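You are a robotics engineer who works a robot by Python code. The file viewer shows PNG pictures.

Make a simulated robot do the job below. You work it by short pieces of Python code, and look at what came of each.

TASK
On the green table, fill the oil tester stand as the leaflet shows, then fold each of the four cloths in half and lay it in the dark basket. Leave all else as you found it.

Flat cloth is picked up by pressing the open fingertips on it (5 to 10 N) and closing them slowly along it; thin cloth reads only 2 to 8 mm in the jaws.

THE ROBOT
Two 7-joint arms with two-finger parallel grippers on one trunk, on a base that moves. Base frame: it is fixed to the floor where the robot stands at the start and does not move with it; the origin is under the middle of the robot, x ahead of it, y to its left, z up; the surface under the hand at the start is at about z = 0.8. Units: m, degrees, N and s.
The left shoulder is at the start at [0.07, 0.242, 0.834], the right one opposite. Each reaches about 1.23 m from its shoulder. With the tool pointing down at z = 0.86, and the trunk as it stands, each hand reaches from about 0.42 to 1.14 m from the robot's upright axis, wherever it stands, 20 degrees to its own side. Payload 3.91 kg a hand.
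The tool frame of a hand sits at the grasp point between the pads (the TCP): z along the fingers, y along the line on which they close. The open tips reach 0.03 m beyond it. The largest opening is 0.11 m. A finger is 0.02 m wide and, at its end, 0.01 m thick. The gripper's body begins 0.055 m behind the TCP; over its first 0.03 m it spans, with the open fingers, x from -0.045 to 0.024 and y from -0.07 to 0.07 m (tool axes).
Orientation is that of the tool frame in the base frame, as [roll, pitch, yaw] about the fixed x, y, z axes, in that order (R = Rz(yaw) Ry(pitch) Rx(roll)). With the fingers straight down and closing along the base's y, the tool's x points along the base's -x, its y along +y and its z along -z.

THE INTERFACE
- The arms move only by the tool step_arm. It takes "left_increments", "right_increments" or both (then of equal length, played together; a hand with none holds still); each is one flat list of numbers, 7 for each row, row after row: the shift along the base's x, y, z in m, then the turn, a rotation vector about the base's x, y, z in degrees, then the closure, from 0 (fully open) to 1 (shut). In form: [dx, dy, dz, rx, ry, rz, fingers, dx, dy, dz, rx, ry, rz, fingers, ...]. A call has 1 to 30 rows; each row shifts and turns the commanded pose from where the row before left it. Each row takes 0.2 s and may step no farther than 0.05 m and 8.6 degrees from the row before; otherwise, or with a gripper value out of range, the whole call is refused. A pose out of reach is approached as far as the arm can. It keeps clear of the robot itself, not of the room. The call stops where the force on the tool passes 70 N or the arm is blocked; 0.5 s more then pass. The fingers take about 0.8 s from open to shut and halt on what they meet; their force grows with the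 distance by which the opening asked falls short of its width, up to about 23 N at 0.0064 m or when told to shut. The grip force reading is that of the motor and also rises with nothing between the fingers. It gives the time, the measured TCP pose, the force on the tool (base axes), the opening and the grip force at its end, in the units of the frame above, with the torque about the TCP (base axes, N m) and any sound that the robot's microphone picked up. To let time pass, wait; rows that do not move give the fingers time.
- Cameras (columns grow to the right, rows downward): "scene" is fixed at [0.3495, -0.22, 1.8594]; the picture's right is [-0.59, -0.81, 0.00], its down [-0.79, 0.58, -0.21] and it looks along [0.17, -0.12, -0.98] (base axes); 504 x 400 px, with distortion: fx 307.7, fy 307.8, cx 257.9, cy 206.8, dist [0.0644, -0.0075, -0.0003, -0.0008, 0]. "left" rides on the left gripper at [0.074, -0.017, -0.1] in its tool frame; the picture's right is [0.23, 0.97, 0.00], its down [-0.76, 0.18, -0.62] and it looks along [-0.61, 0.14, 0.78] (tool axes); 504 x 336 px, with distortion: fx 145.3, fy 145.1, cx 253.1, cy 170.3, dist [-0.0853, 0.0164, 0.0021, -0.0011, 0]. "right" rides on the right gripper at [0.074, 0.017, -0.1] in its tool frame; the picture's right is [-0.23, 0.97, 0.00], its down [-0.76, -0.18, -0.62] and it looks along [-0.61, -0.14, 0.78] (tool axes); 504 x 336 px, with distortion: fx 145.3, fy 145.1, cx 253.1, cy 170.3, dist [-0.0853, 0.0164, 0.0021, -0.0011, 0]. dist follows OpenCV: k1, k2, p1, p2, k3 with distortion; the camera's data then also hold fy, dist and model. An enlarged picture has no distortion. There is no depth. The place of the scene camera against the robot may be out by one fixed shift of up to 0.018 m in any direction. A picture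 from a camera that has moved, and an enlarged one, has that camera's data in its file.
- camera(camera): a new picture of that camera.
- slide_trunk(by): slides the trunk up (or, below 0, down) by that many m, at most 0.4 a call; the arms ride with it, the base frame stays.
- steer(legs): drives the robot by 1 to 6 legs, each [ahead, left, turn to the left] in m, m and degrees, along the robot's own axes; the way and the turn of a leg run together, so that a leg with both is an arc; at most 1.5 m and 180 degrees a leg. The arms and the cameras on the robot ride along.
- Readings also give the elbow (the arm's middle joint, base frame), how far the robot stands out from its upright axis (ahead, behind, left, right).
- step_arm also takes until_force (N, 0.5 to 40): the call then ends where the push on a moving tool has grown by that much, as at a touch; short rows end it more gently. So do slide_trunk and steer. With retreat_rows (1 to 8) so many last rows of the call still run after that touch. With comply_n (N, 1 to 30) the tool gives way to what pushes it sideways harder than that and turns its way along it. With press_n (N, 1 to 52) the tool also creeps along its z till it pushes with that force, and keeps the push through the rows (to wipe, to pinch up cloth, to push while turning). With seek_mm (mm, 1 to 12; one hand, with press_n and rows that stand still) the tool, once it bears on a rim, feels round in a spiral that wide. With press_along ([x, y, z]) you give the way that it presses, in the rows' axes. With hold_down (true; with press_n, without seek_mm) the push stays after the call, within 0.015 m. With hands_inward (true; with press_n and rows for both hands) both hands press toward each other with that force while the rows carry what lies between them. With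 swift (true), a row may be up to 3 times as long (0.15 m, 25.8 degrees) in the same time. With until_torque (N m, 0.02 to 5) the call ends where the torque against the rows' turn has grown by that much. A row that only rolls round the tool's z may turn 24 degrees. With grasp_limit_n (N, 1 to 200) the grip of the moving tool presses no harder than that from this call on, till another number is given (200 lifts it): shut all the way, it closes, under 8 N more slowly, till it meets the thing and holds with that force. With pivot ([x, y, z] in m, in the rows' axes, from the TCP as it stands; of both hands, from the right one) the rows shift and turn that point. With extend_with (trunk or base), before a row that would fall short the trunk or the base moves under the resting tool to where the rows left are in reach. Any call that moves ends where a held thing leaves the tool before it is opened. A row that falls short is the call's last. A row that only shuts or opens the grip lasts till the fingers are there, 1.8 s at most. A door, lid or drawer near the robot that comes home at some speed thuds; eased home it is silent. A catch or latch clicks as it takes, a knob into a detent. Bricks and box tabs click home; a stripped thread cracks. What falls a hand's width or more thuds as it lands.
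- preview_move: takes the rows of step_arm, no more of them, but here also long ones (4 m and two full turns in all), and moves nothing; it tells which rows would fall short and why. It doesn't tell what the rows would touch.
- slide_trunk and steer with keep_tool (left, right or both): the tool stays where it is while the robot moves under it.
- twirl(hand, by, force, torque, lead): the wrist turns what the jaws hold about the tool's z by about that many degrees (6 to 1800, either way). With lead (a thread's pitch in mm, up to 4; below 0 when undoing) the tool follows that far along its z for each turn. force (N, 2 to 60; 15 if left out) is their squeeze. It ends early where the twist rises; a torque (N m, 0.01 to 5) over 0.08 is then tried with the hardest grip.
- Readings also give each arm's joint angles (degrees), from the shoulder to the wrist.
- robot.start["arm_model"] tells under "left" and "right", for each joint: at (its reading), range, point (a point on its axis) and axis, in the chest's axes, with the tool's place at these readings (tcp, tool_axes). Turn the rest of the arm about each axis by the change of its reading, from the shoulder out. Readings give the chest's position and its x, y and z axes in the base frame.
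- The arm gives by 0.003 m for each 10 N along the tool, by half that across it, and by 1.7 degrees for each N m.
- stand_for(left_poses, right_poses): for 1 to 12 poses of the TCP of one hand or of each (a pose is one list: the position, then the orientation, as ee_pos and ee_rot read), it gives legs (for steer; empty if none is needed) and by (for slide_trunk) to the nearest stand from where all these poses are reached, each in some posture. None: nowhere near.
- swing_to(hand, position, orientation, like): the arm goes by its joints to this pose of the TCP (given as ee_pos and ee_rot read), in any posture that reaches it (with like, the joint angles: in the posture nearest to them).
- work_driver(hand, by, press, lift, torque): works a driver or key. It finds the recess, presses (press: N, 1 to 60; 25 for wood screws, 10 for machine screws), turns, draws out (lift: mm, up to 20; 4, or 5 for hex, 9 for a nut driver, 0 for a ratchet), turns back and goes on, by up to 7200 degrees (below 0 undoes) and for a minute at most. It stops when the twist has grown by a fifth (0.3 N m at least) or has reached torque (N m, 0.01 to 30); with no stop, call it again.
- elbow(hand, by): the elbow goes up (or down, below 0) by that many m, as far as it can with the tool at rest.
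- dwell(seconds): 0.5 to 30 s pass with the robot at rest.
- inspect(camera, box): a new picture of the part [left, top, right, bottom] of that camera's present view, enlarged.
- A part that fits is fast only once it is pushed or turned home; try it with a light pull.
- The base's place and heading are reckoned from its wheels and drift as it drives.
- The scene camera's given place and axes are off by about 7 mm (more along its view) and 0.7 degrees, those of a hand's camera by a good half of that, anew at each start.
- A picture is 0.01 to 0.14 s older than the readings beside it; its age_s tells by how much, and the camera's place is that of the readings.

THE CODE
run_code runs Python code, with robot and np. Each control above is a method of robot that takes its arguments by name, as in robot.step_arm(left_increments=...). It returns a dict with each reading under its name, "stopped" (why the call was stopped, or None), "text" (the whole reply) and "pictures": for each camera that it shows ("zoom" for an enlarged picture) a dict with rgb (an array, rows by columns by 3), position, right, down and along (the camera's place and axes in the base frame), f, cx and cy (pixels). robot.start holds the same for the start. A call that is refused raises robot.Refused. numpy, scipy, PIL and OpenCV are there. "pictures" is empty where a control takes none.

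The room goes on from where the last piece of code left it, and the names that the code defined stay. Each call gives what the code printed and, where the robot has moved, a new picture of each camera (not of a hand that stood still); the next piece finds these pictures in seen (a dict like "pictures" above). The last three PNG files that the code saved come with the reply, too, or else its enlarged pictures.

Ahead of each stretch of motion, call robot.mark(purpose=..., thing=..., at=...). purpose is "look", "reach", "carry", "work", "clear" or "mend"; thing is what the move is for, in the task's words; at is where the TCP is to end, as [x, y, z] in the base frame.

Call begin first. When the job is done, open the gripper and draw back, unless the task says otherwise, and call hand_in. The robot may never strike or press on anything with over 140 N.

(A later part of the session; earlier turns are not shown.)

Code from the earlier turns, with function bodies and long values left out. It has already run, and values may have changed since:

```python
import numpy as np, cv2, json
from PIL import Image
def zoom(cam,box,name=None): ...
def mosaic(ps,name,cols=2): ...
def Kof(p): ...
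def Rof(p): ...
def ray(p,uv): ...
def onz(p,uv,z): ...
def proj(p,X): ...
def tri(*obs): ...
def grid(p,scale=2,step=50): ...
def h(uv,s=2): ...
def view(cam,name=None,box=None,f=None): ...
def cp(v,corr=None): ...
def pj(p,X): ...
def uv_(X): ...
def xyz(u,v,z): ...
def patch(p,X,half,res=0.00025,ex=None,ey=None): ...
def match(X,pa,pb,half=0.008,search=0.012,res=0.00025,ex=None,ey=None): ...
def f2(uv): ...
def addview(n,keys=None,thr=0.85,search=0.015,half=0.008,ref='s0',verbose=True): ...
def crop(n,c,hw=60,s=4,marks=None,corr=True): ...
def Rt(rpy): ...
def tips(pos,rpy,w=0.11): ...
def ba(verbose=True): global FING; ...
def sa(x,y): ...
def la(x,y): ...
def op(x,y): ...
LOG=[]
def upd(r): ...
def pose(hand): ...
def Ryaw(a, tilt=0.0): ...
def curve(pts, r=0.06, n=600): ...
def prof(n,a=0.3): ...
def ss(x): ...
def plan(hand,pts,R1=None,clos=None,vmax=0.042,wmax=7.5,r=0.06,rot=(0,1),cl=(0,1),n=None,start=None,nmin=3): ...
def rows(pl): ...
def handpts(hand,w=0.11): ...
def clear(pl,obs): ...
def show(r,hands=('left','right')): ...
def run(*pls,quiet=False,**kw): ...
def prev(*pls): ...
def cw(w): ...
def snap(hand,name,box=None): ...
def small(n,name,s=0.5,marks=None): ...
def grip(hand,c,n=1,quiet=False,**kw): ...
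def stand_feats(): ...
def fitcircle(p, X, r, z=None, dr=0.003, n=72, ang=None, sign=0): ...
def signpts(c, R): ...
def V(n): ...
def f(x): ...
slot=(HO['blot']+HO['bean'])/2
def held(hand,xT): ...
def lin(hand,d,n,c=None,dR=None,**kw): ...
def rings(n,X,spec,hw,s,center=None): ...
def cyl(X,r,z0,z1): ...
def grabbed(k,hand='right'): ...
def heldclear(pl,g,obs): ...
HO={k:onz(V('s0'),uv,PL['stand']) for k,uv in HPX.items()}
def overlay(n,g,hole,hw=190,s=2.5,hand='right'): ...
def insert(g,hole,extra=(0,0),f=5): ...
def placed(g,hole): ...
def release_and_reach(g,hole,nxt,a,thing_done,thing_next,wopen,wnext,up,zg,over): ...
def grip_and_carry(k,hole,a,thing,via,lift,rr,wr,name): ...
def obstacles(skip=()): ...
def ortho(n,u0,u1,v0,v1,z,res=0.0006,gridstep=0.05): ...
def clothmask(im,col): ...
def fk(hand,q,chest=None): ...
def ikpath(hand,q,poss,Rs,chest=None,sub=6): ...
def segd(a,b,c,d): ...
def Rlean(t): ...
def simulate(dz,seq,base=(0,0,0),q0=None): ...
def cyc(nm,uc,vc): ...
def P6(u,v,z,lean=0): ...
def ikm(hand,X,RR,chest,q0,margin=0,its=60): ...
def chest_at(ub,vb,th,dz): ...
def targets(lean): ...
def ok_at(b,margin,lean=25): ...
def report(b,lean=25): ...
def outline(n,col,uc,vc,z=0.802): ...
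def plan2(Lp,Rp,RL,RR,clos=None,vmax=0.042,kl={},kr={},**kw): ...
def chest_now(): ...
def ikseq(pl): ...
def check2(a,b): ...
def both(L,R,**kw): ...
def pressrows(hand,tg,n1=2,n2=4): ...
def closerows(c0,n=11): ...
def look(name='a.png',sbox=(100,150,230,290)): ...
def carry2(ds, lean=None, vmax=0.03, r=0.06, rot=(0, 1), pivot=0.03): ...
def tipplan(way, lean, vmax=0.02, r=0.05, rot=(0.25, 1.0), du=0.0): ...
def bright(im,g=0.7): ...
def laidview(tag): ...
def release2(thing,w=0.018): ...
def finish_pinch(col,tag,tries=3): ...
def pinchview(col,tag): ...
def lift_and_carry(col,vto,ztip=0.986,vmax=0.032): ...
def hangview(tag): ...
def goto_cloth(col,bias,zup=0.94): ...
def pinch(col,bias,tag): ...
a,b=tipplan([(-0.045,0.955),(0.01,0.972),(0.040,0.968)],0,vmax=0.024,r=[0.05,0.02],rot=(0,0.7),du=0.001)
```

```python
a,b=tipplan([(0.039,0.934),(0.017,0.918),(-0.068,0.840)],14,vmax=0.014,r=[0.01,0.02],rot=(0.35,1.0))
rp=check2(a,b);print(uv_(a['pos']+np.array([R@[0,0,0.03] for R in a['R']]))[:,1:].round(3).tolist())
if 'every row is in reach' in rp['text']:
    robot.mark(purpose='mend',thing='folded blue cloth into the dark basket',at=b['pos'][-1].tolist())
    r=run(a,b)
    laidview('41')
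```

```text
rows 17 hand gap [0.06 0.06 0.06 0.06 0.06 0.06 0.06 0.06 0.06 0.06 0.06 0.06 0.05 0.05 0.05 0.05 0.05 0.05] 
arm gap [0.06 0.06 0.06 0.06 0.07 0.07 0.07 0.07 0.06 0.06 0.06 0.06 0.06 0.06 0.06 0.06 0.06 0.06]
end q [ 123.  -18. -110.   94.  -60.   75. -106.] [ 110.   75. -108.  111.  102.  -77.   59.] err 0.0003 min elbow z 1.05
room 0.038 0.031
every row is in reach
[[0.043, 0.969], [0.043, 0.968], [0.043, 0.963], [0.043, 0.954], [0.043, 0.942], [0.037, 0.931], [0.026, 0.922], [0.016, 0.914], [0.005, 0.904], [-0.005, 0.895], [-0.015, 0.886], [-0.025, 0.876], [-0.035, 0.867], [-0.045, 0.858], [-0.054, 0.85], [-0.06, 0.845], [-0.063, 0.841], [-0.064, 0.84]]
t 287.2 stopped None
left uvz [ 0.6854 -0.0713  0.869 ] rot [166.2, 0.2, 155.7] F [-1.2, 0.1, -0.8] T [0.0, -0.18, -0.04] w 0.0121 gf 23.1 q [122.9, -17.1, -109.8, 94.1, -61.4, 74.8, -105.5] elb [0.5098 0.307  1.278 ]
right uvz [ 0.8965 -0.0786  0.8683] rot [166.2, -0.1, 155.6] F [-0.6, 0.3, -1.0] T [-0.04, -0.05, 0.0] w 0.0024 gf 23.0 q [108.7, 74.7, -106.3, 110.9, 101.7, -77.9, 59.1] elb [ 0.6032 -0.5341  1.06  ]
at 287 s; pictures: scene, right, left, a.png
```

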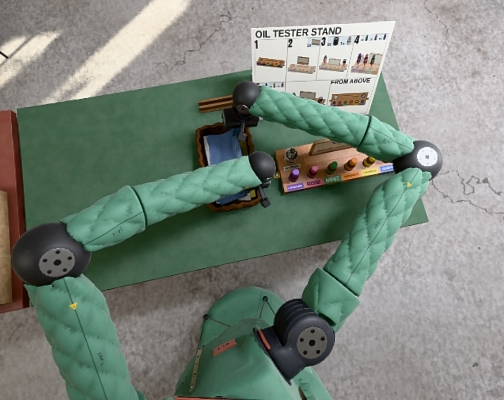

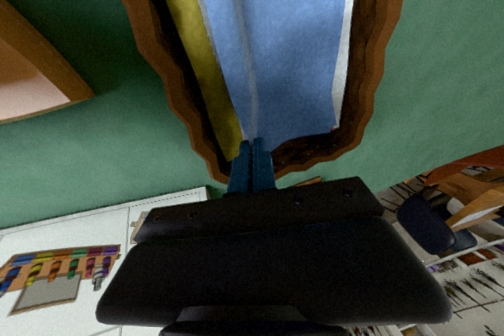

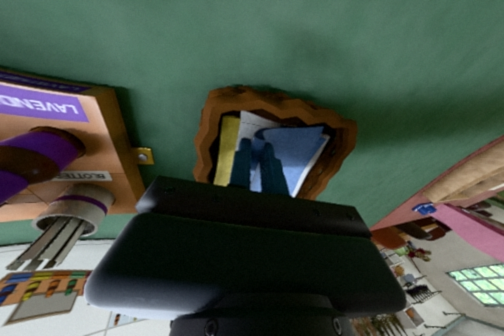

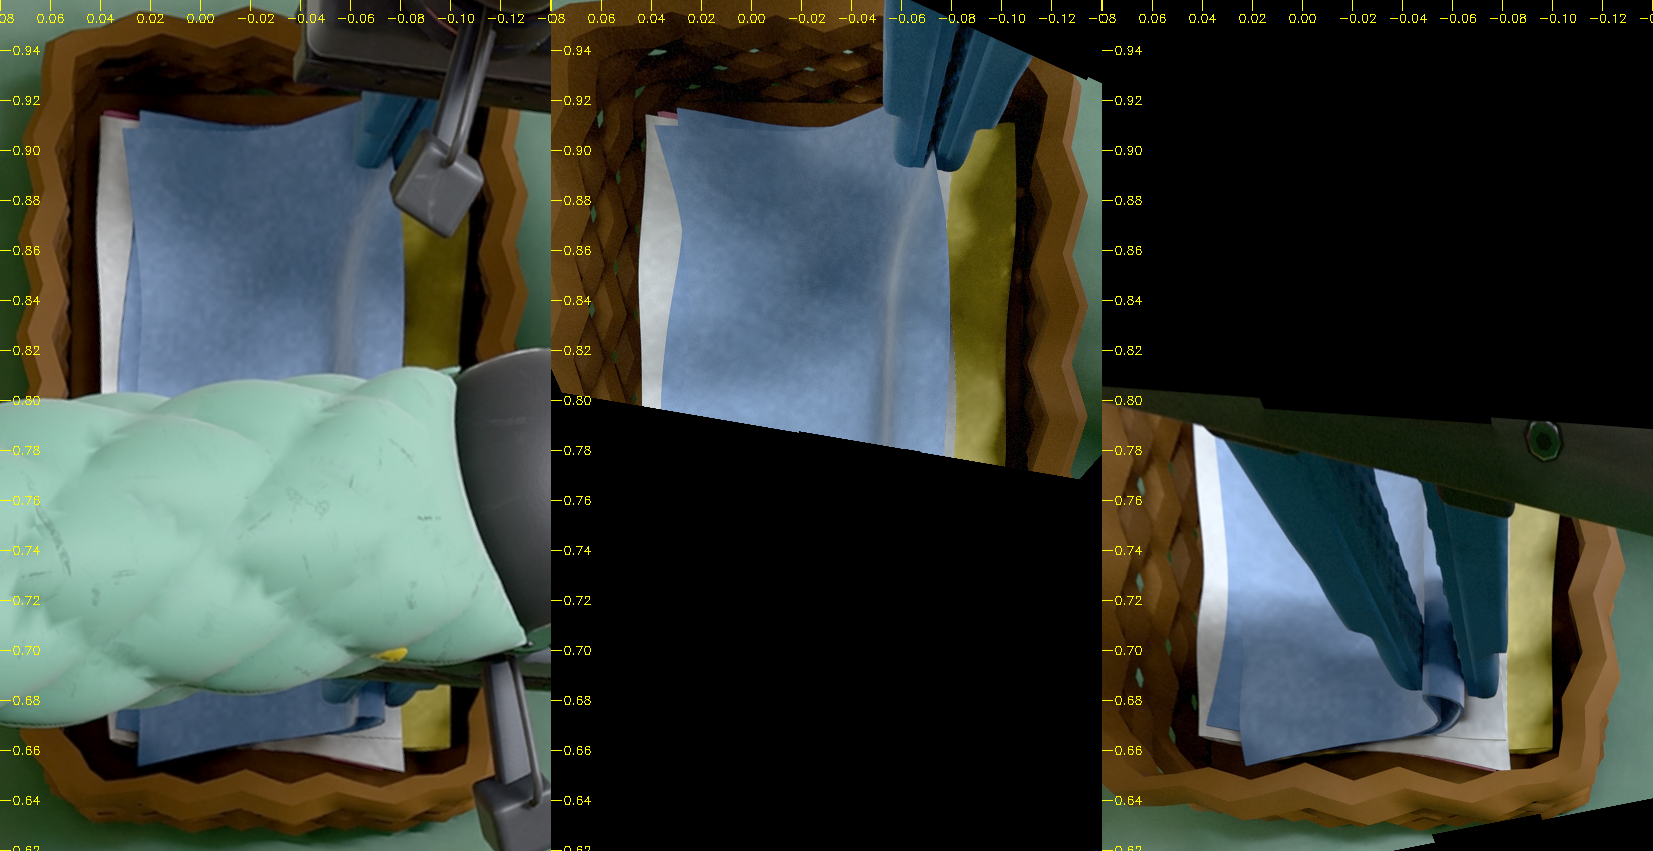

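```python
def up_of(h_,zup):
    p,R=pose(h_);z=R[:,2];up=p-z*(zup-p[2])/abs(z[2]);up[:2]=p[:2]+0.6*(up[:2]-p[:2]);return up
robot.mark(purpose='clear',thing='blue cloth in the basket',at=xyz(0.60,-0.16,1.06).tolist())
r=both([[0,0,0,0,0,0,cw(0.028)]],[[0,0,0,0,0,0,cw(0.024)]])
a,b=plan2([up_of('left',0.96),xyz(0.66,0.18,1.02),xyz(0.60,0.36,1.06)],[up_of('right',0.97),xyz(0.85,-0.12,1.06),xyz(0.60,-0.16,1.06)],Ryaw(0),Ryaw(0),0.0,r=[0.035,0.1],rot=(0.15,0.7),cl=(0.3,0.8),vmax=0.04)
rp=check2(a,b)
look(sbox=(170,110,290,225))
```

```text
t 288.0 stopped None
left uvz [ 0.6857 -0.0713  0.8694] rot [166.2, 0.1, 155.7] F [-1.2, 0.1, -0.7] T [0.01, -0.16, -0.03] w 0.0279 gf 0.0 q [122.9, -17.1, -109.7, 94.0, -61.3, 74.9, -105.6] elb [0.5098 0.307  1.277 ]
right uvz [ 0.8968 -0.0786  0.8685] rot [166.2, -0.2, 155.6] F [-0.3, 0.4, -0.7] T [-0.04, -0.04, 0.01] w 0.0244 gf 0.0 q [108.7, 74.7, -106.3, 110.8, 101.8, -78.0, 59.1] elb [ 0.6032 -0.5341  1.06  ]
["left joints allow a turn about the tool's z of: [70.0, -20.0]", "right joints allow a turn about the tool's z of: [110.0, -230.0]"]
rows 19 hand gap [0.06 0.06 0.06 0.06 0.06 0.06 0.05 0.06 0.07 0.1  0.13 0.16 0.19 0.23 0.27 0.3  0.33 0.35 0.37 0.37] 
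arm gap [0.06 0.06 0.06 0.06 0.06 0.07 0.06 0.06 0.08 0.11 0.15 0.18 0.21 0.25 0.29 0.33 0.36 0.38 0.39 0.4 ]
end q [ 129.   37. -107.  117.  -59.   84. -130.] [ 132.   87.  -94.  140.  122. -112.   83.] err 0.0003 min elbow z 1.05
room 0.025 0.024
every row is in reach
at 288 s; pictures: scene, right, left, a.png
```

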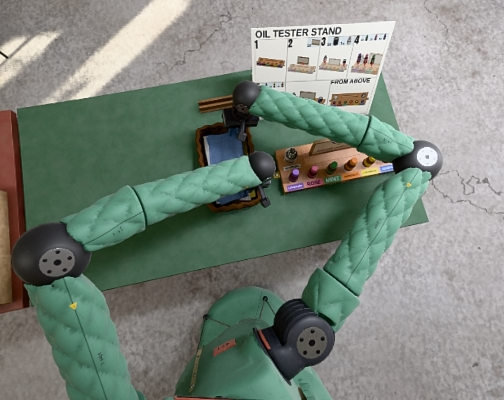

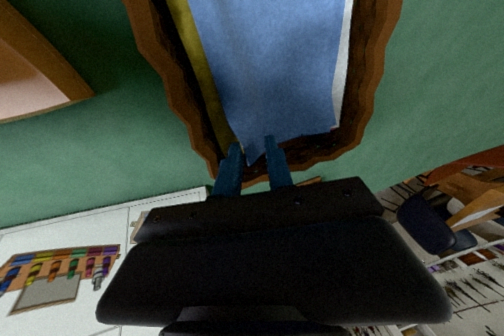

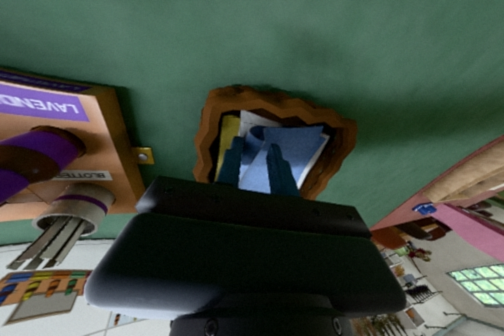

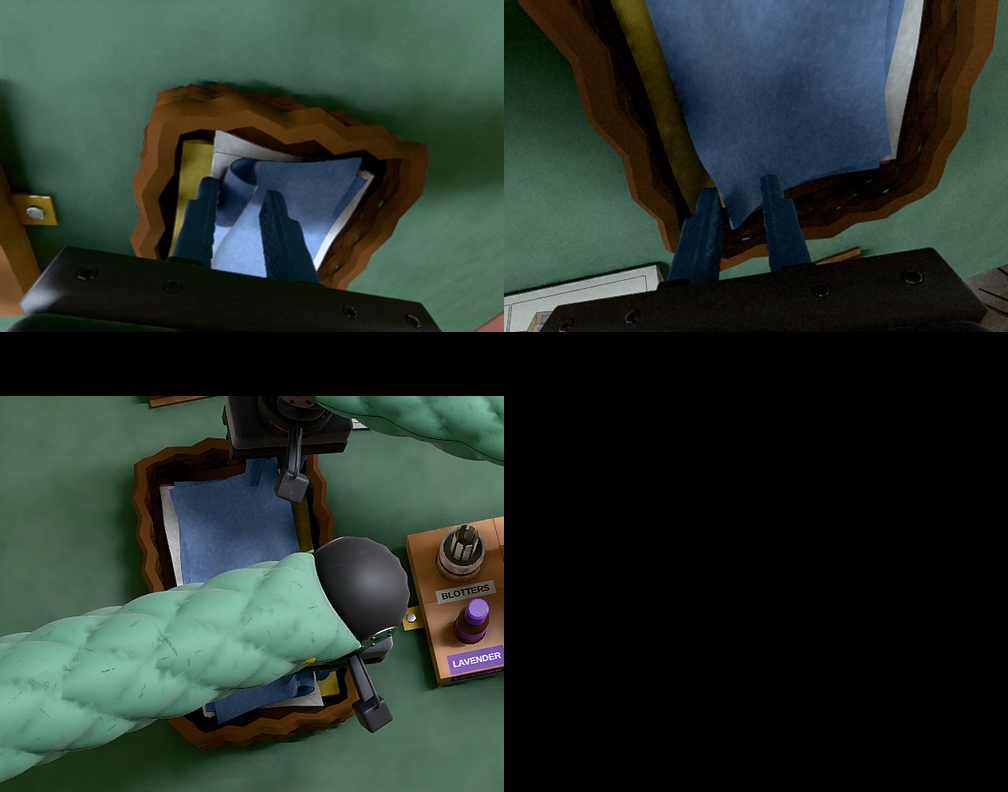

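```python
laidview('42')
mosaic([bright(crop('l42',pj(V('l42'),xyz(0.685,-0.045,0.83)),(300,200),2.2),0.6)],'b.png',1)
mosaic([bright(crop('s42',pj(V('s42'),xyz(0.68,-0.04,0.83)),(130,50),5),0.6)],'c.png',1)
```

```text
at 288 s; pictures: a.png, b.png, c.png
```

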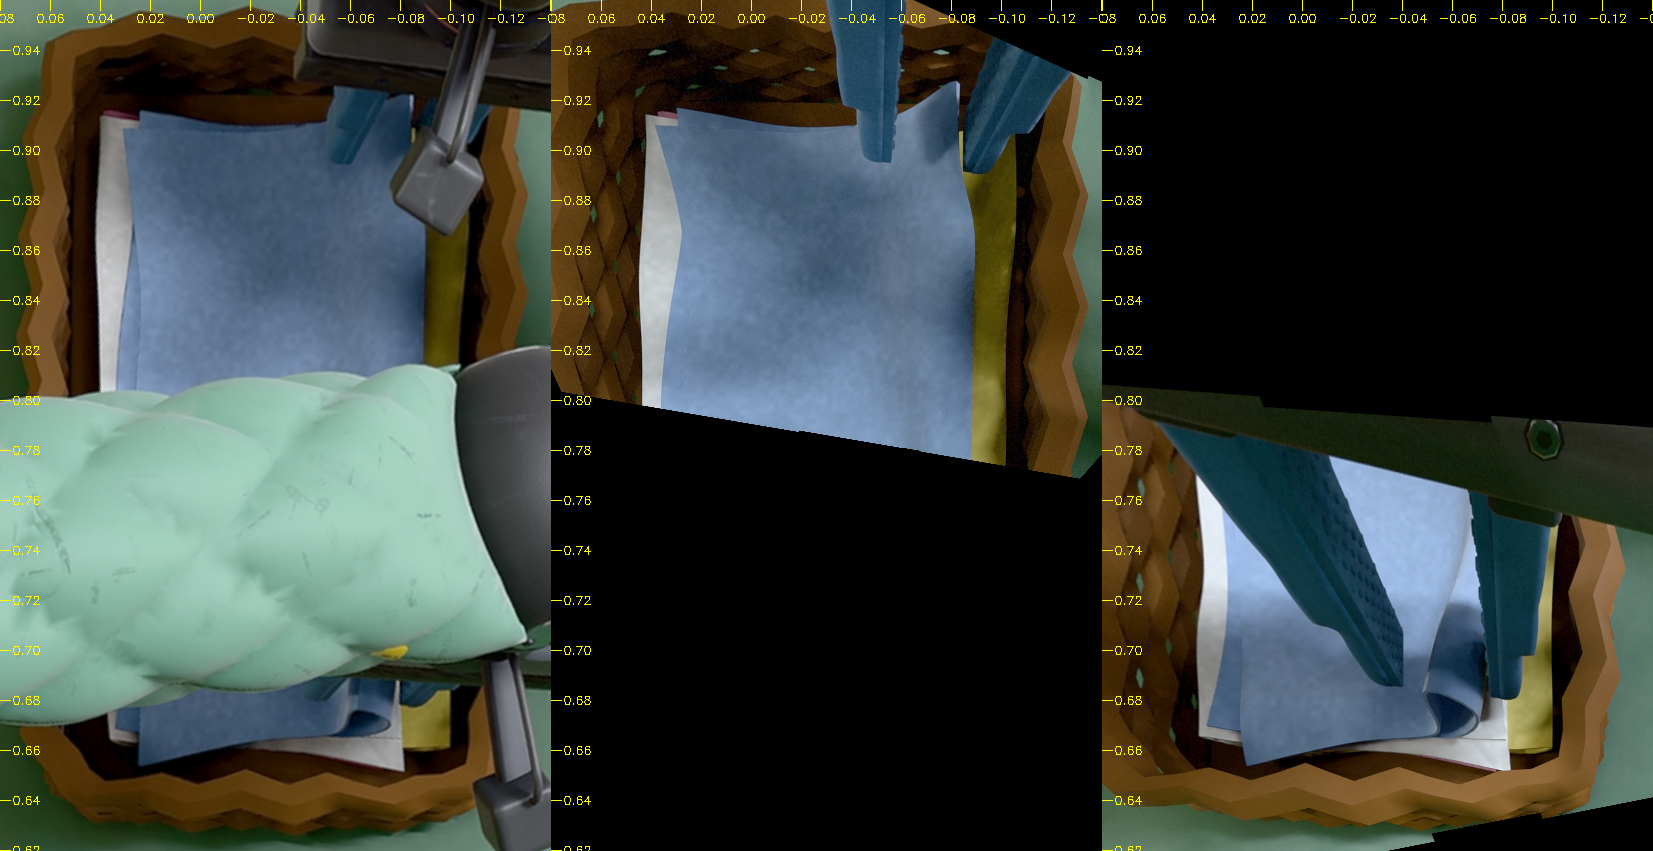

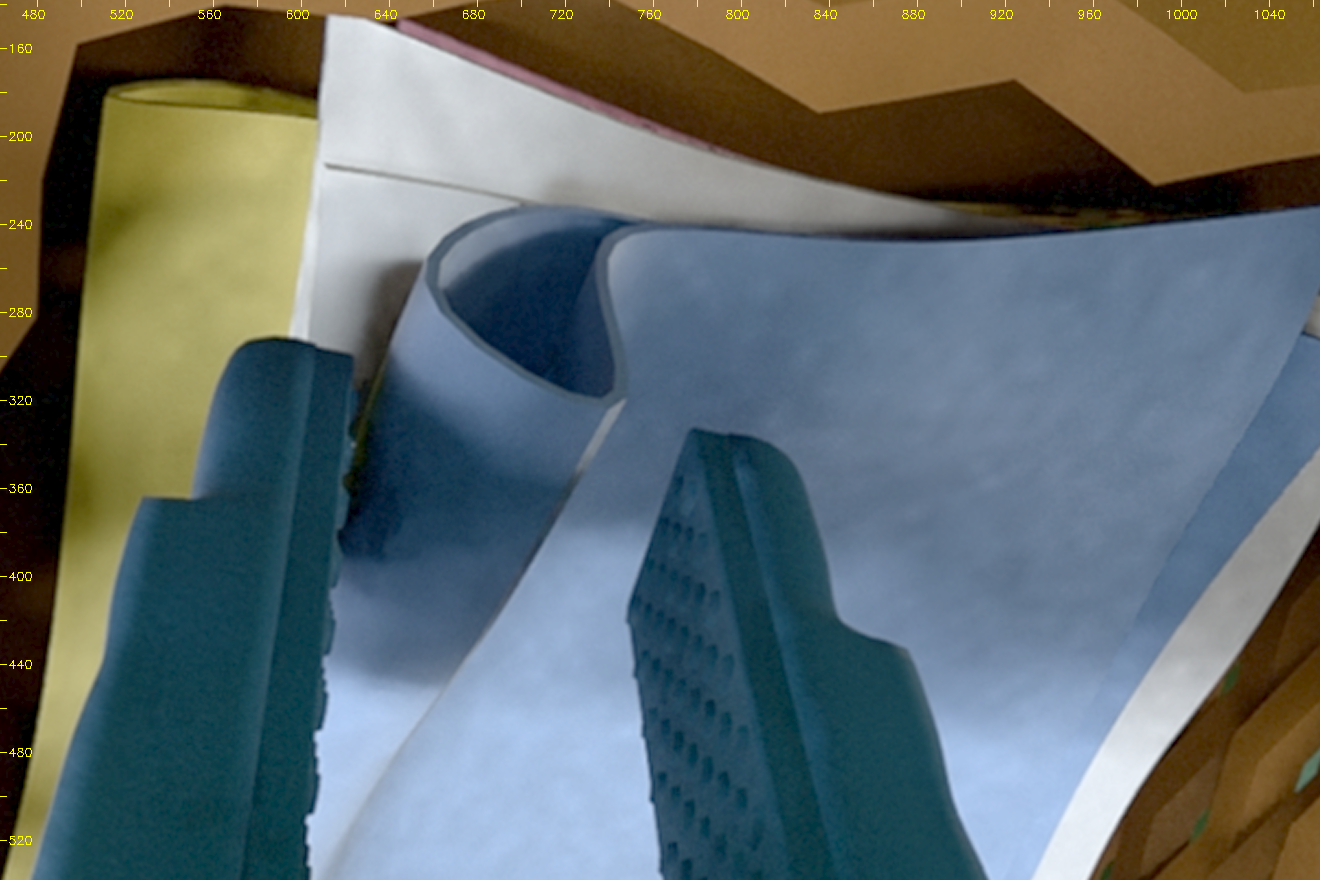

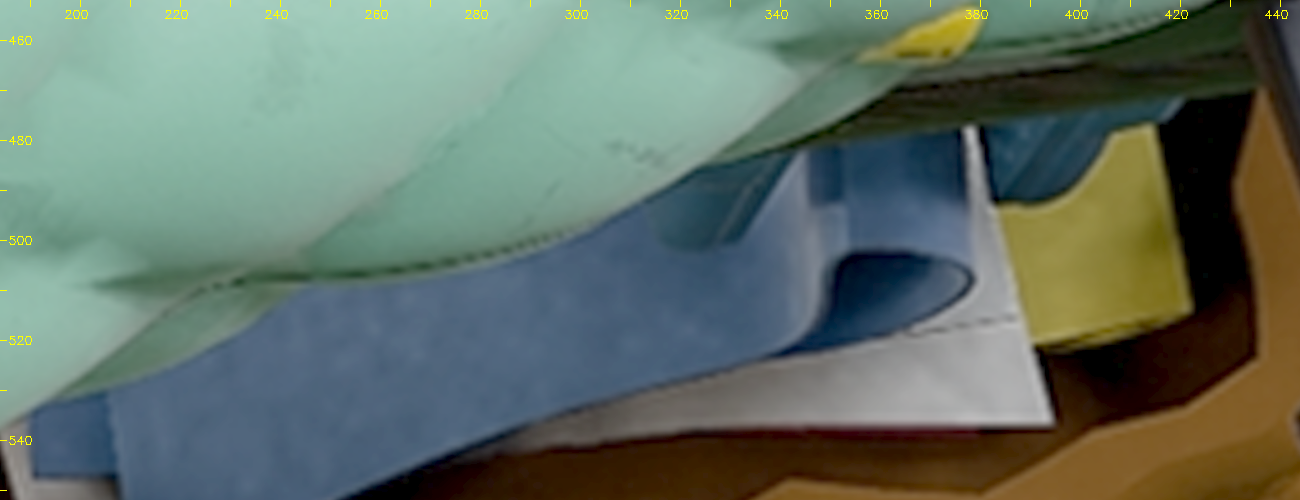

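```python
pL=pose('left')[0]
a=plan('left',[pL+xyz(0,-0.019,0.002),pL+xyz(0,-0.027,0.03)],None,vmax=0.011,r=0.007)
b=plan('right',[pose('right')[0]+xyz(0,-0.007,0.03)],None,n=len(a['pos'])-1)
print(uv_(a['pos']).round(3).tolist());rp=prev(a,b)
robot.mark(purpose='clear',thing='blue cloth in the basket',at=xyz(0.60,-0.16,1.06).tolist())
r=run(a,b)
a,b=plan2([up_of('left',0.97),xyz(0.66,0.18,1.02),xyz(0.60,0.36,1.06)],[up_of('right',0.98),xyz(0.85,-0.11,1.06),xyz(0.64,-0.12,1.06)],Ryaw(0),Ryaw(0),0.0,r=[0.035,0.1],rot=(0.1,0.7),cl=(0.25,0.8),vmax=0.04)
rp=check2(a,b)
if not r['stopped'] and 'every row is in reach' in rp['text']:
    r=run(a,b)
    view('scene','s43',box=[150,60,435,260]);snap('right','r43');snap('left','l43')
    mosaic([bright(ortho(n,0.62,0.96,-0.14,0.08,0.826,0.0004,0.02)) for n in('s43','r43','l43')],'a.png',3);small('r43','b.png');small('l43','c.png')
```

```text
[[0.686, -0.071, 0.869], [0.686, -0.075, 0.87], [0.686, -0.084, 0.871], [0.686, -0.092, 0.877], [0.686, -0.095, 0.887], [0.686, -0.097, 0.896], [0.686, -0.098, 0.899]]
every row is in reach
t 289.5 stopped None
left uvz [ 0.6852 -0.0982  0.8996] rot [166.2, 0.1, 155.7] F [-1.1, 0.1, -1.0] T [0.02, -0.16, -0.04] w 0.0279 gf 0.1 q [124.5, -18.8, -107.4, 91.2, -59.1, 77.3, -106.2] elb [0.5042 0.288  1.287 ]
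right uvz [ 0.8965 -0.0855  0.8989] rot [166.2, -0.2, 155.6] F [-0.2, 0.2, -0.7] T [-0.02, -0.03, 0.02] w 0.0244 gf 0.0 q [112.1, 75.0, -106.8, 110.5, 103.5, -80.4, 58.7] elb [ 0.5991 -0.5371  1.068 ]
rows 19 hand gap [0.06 0.06 0.06 0.06 0.07 0.06 0.05 0.06 0.06 0.09 0.12 0.14 0.17 0.21 0.24 0.27 0.3  0.32 0.33 0.33] 
arm gap [0.05 0.05 0.05 0.05 0.05 0.07 0.06 0.06 0.08 0.1  0.14 0.17 0.2  0.23 0.26 0.29 0.32 0.34 0.35 0.36]
end q [ 129.   37. -107.  117.  -59.   84. -130.] [ 131.   81.  -98.  136.  119. -108.   83.] err 0.0003 min elbow z 1.06
room 0.018 0.033
every row is in reach
t 293.6 stopped None
left uvz [0.6004 0.3602 1.0599] rot [-180.0, 0.2, 155.7] F [-0.5, 0.0, -0.2] T [0.02, -0.06, 0.0] w 0.108 gf 0.0 q [129.2, 36.4, -107.1, 117.2, -59.4, 83.0, -130.2] elb [0.2455 0.7198 1.293 ]
right uvz [ 0.6406 -0.12    1.0594] rot [180.0, 0.3, 155.9] F [-0.2, -0.2, -0.4] T [0.01, -0.03, 0.0] w 0.1085 gf 0.0 q [129.7, 81.6, -96.7, 135.8, 117.5, -107.8, 82.2] elb [ 0.5373 -0.5825  1.083 ]
at 294 s; pictures: scene, right, left, a.png, b.png, c.png
```

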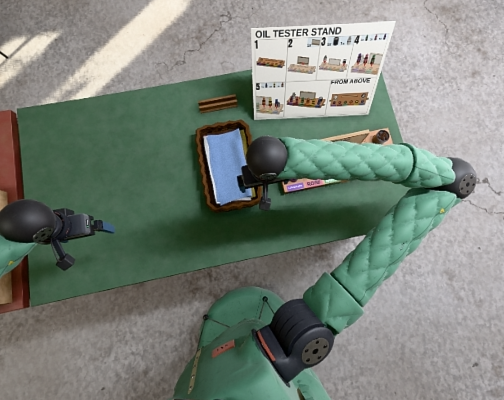

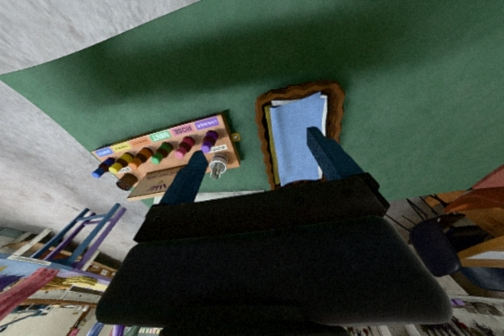

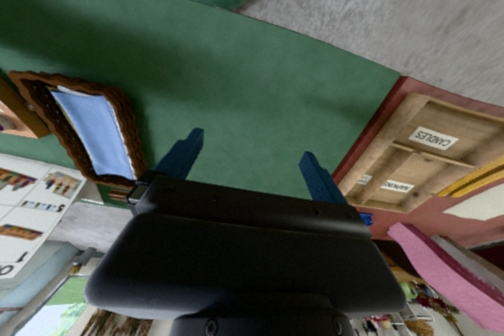

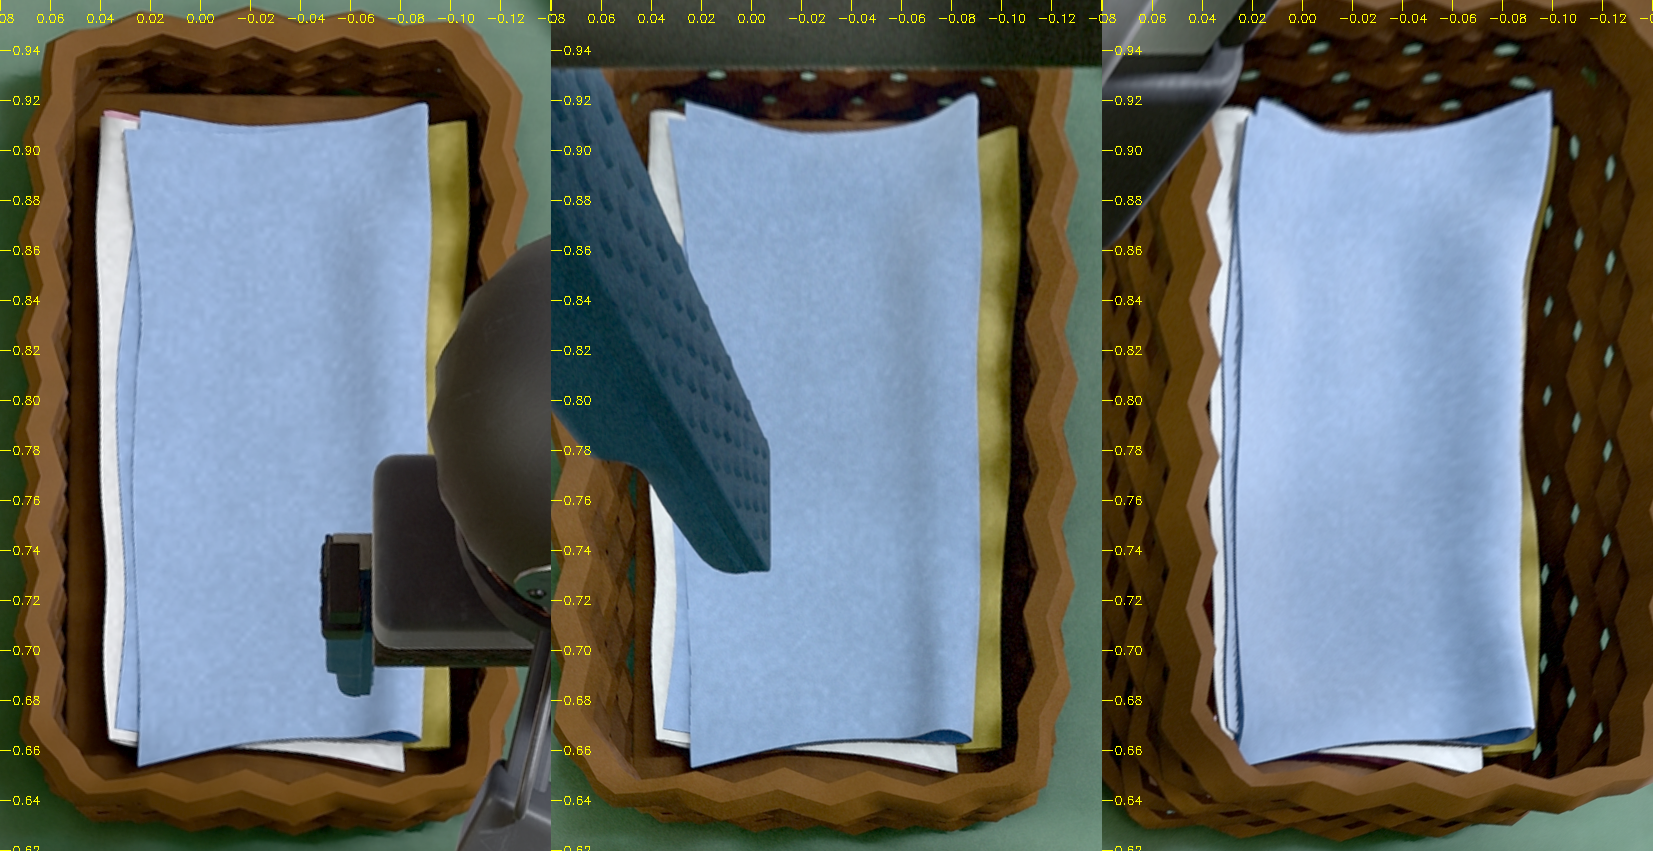

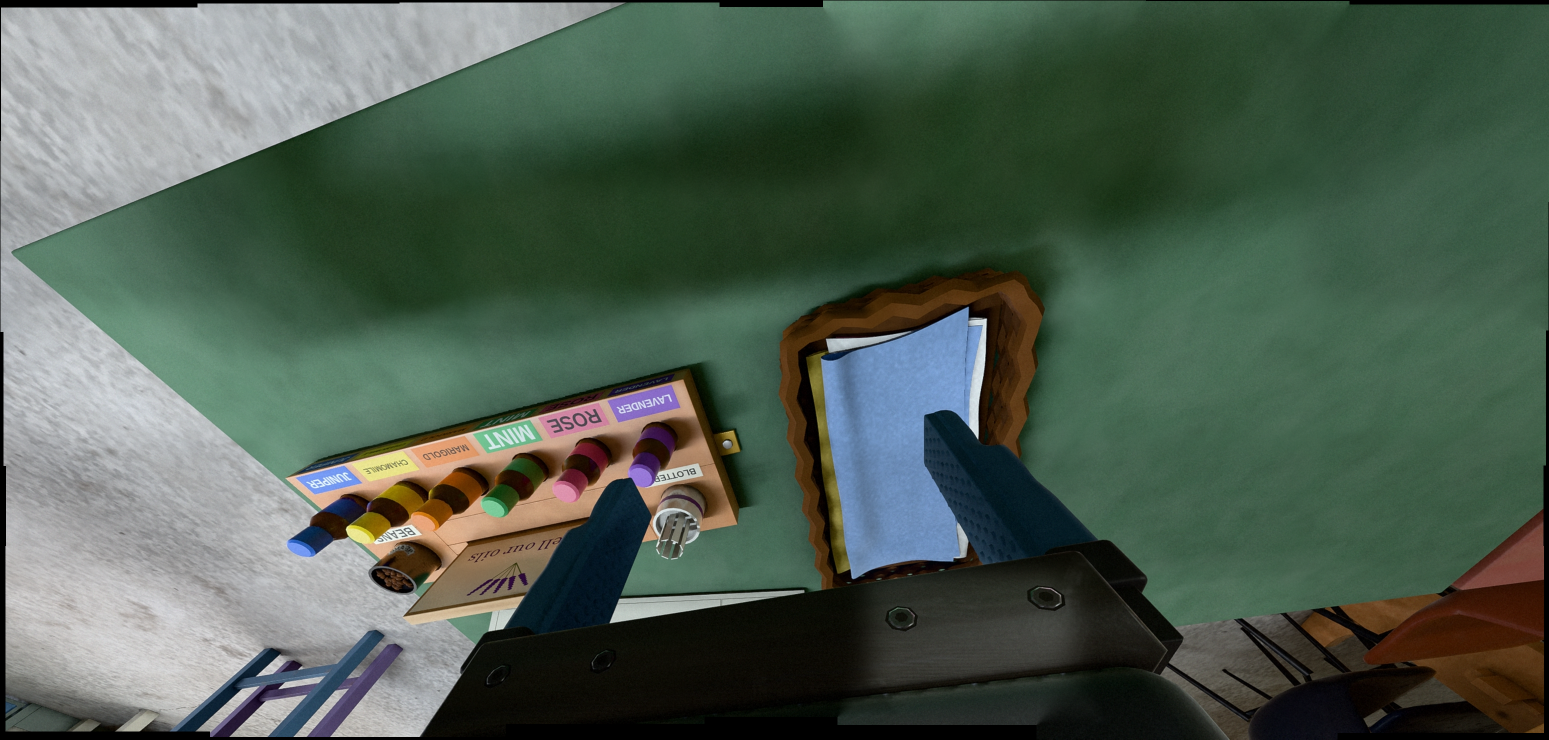

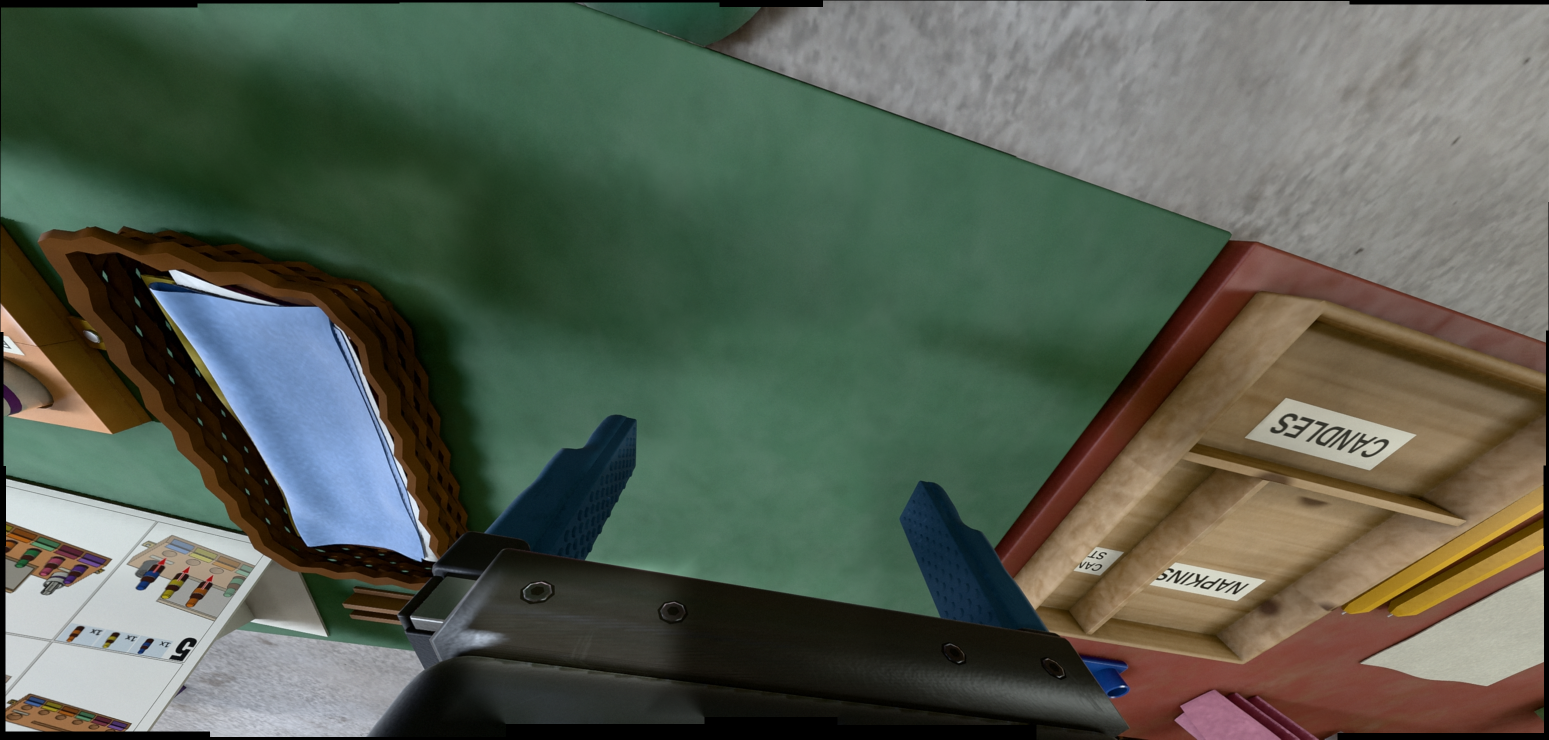

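```python
a_=np.linspace(0,2*np.pi,16,endpoint=False);c_=np.stack([np.cos(a_),np.sin(a_),0*a_],1)
P=[HO[k]+[0,0,0.066]+0.0084*c_ for k in('lav','rose','mint','mari','cham','juni')]+[HO[k]+[0,0,0.038]+0.022*c_ for k in('blot','bean')]
P.append(np.array([slot+xyz(du,dv,0)+[0,0,0.100] for du in(-.006,.006) for dv in(-.09,.09)]));P=np.concatenate(P)
im=crop('r43',(1020,1030),(500,260),1.5,P)[::-1,::-1]
Image.fromarray(np.ascontiguousarray(im)).save('a.png')
d=[ortho(n,0.60,1.14,-0.25,0.10,0.82,0.0007,0.05) for n in('s0','s43')];mosaic(d,'b.png',2)
print([l for t in LOG for l in t.split('\n') if any(w in l.lower() for w in('sound','thud','click','crack','heard','microphone'))])
```

```text
[]
at 294 s; pictures: a.png, b.png
```

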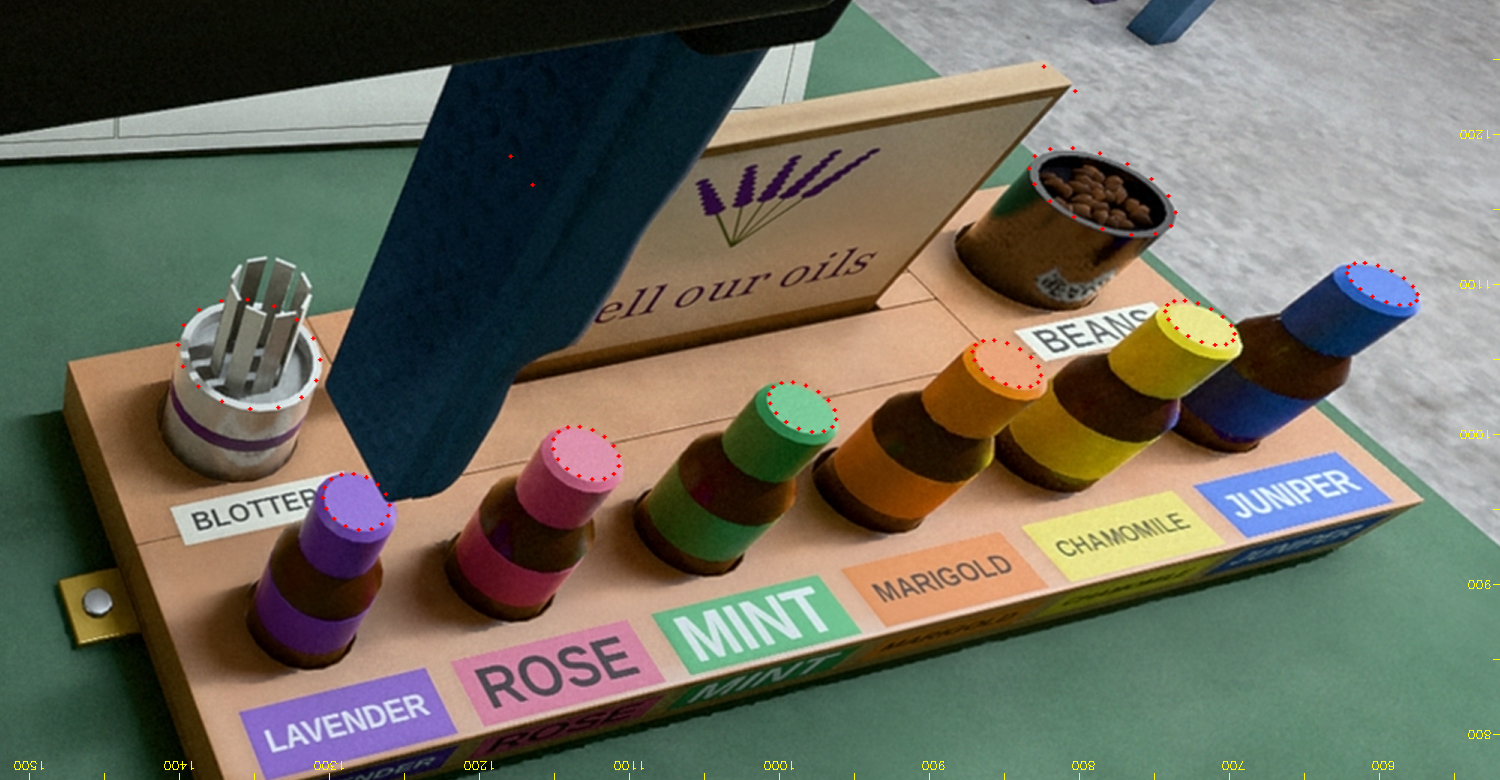

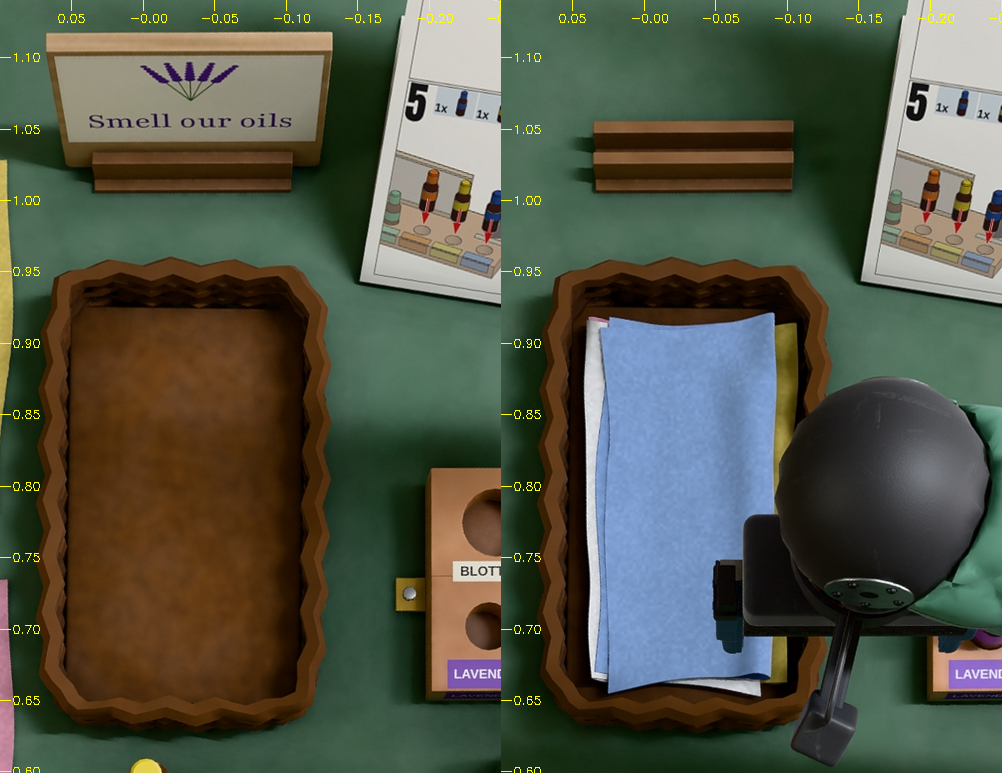

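Request:
hand_in()

```text
Handed in.
```

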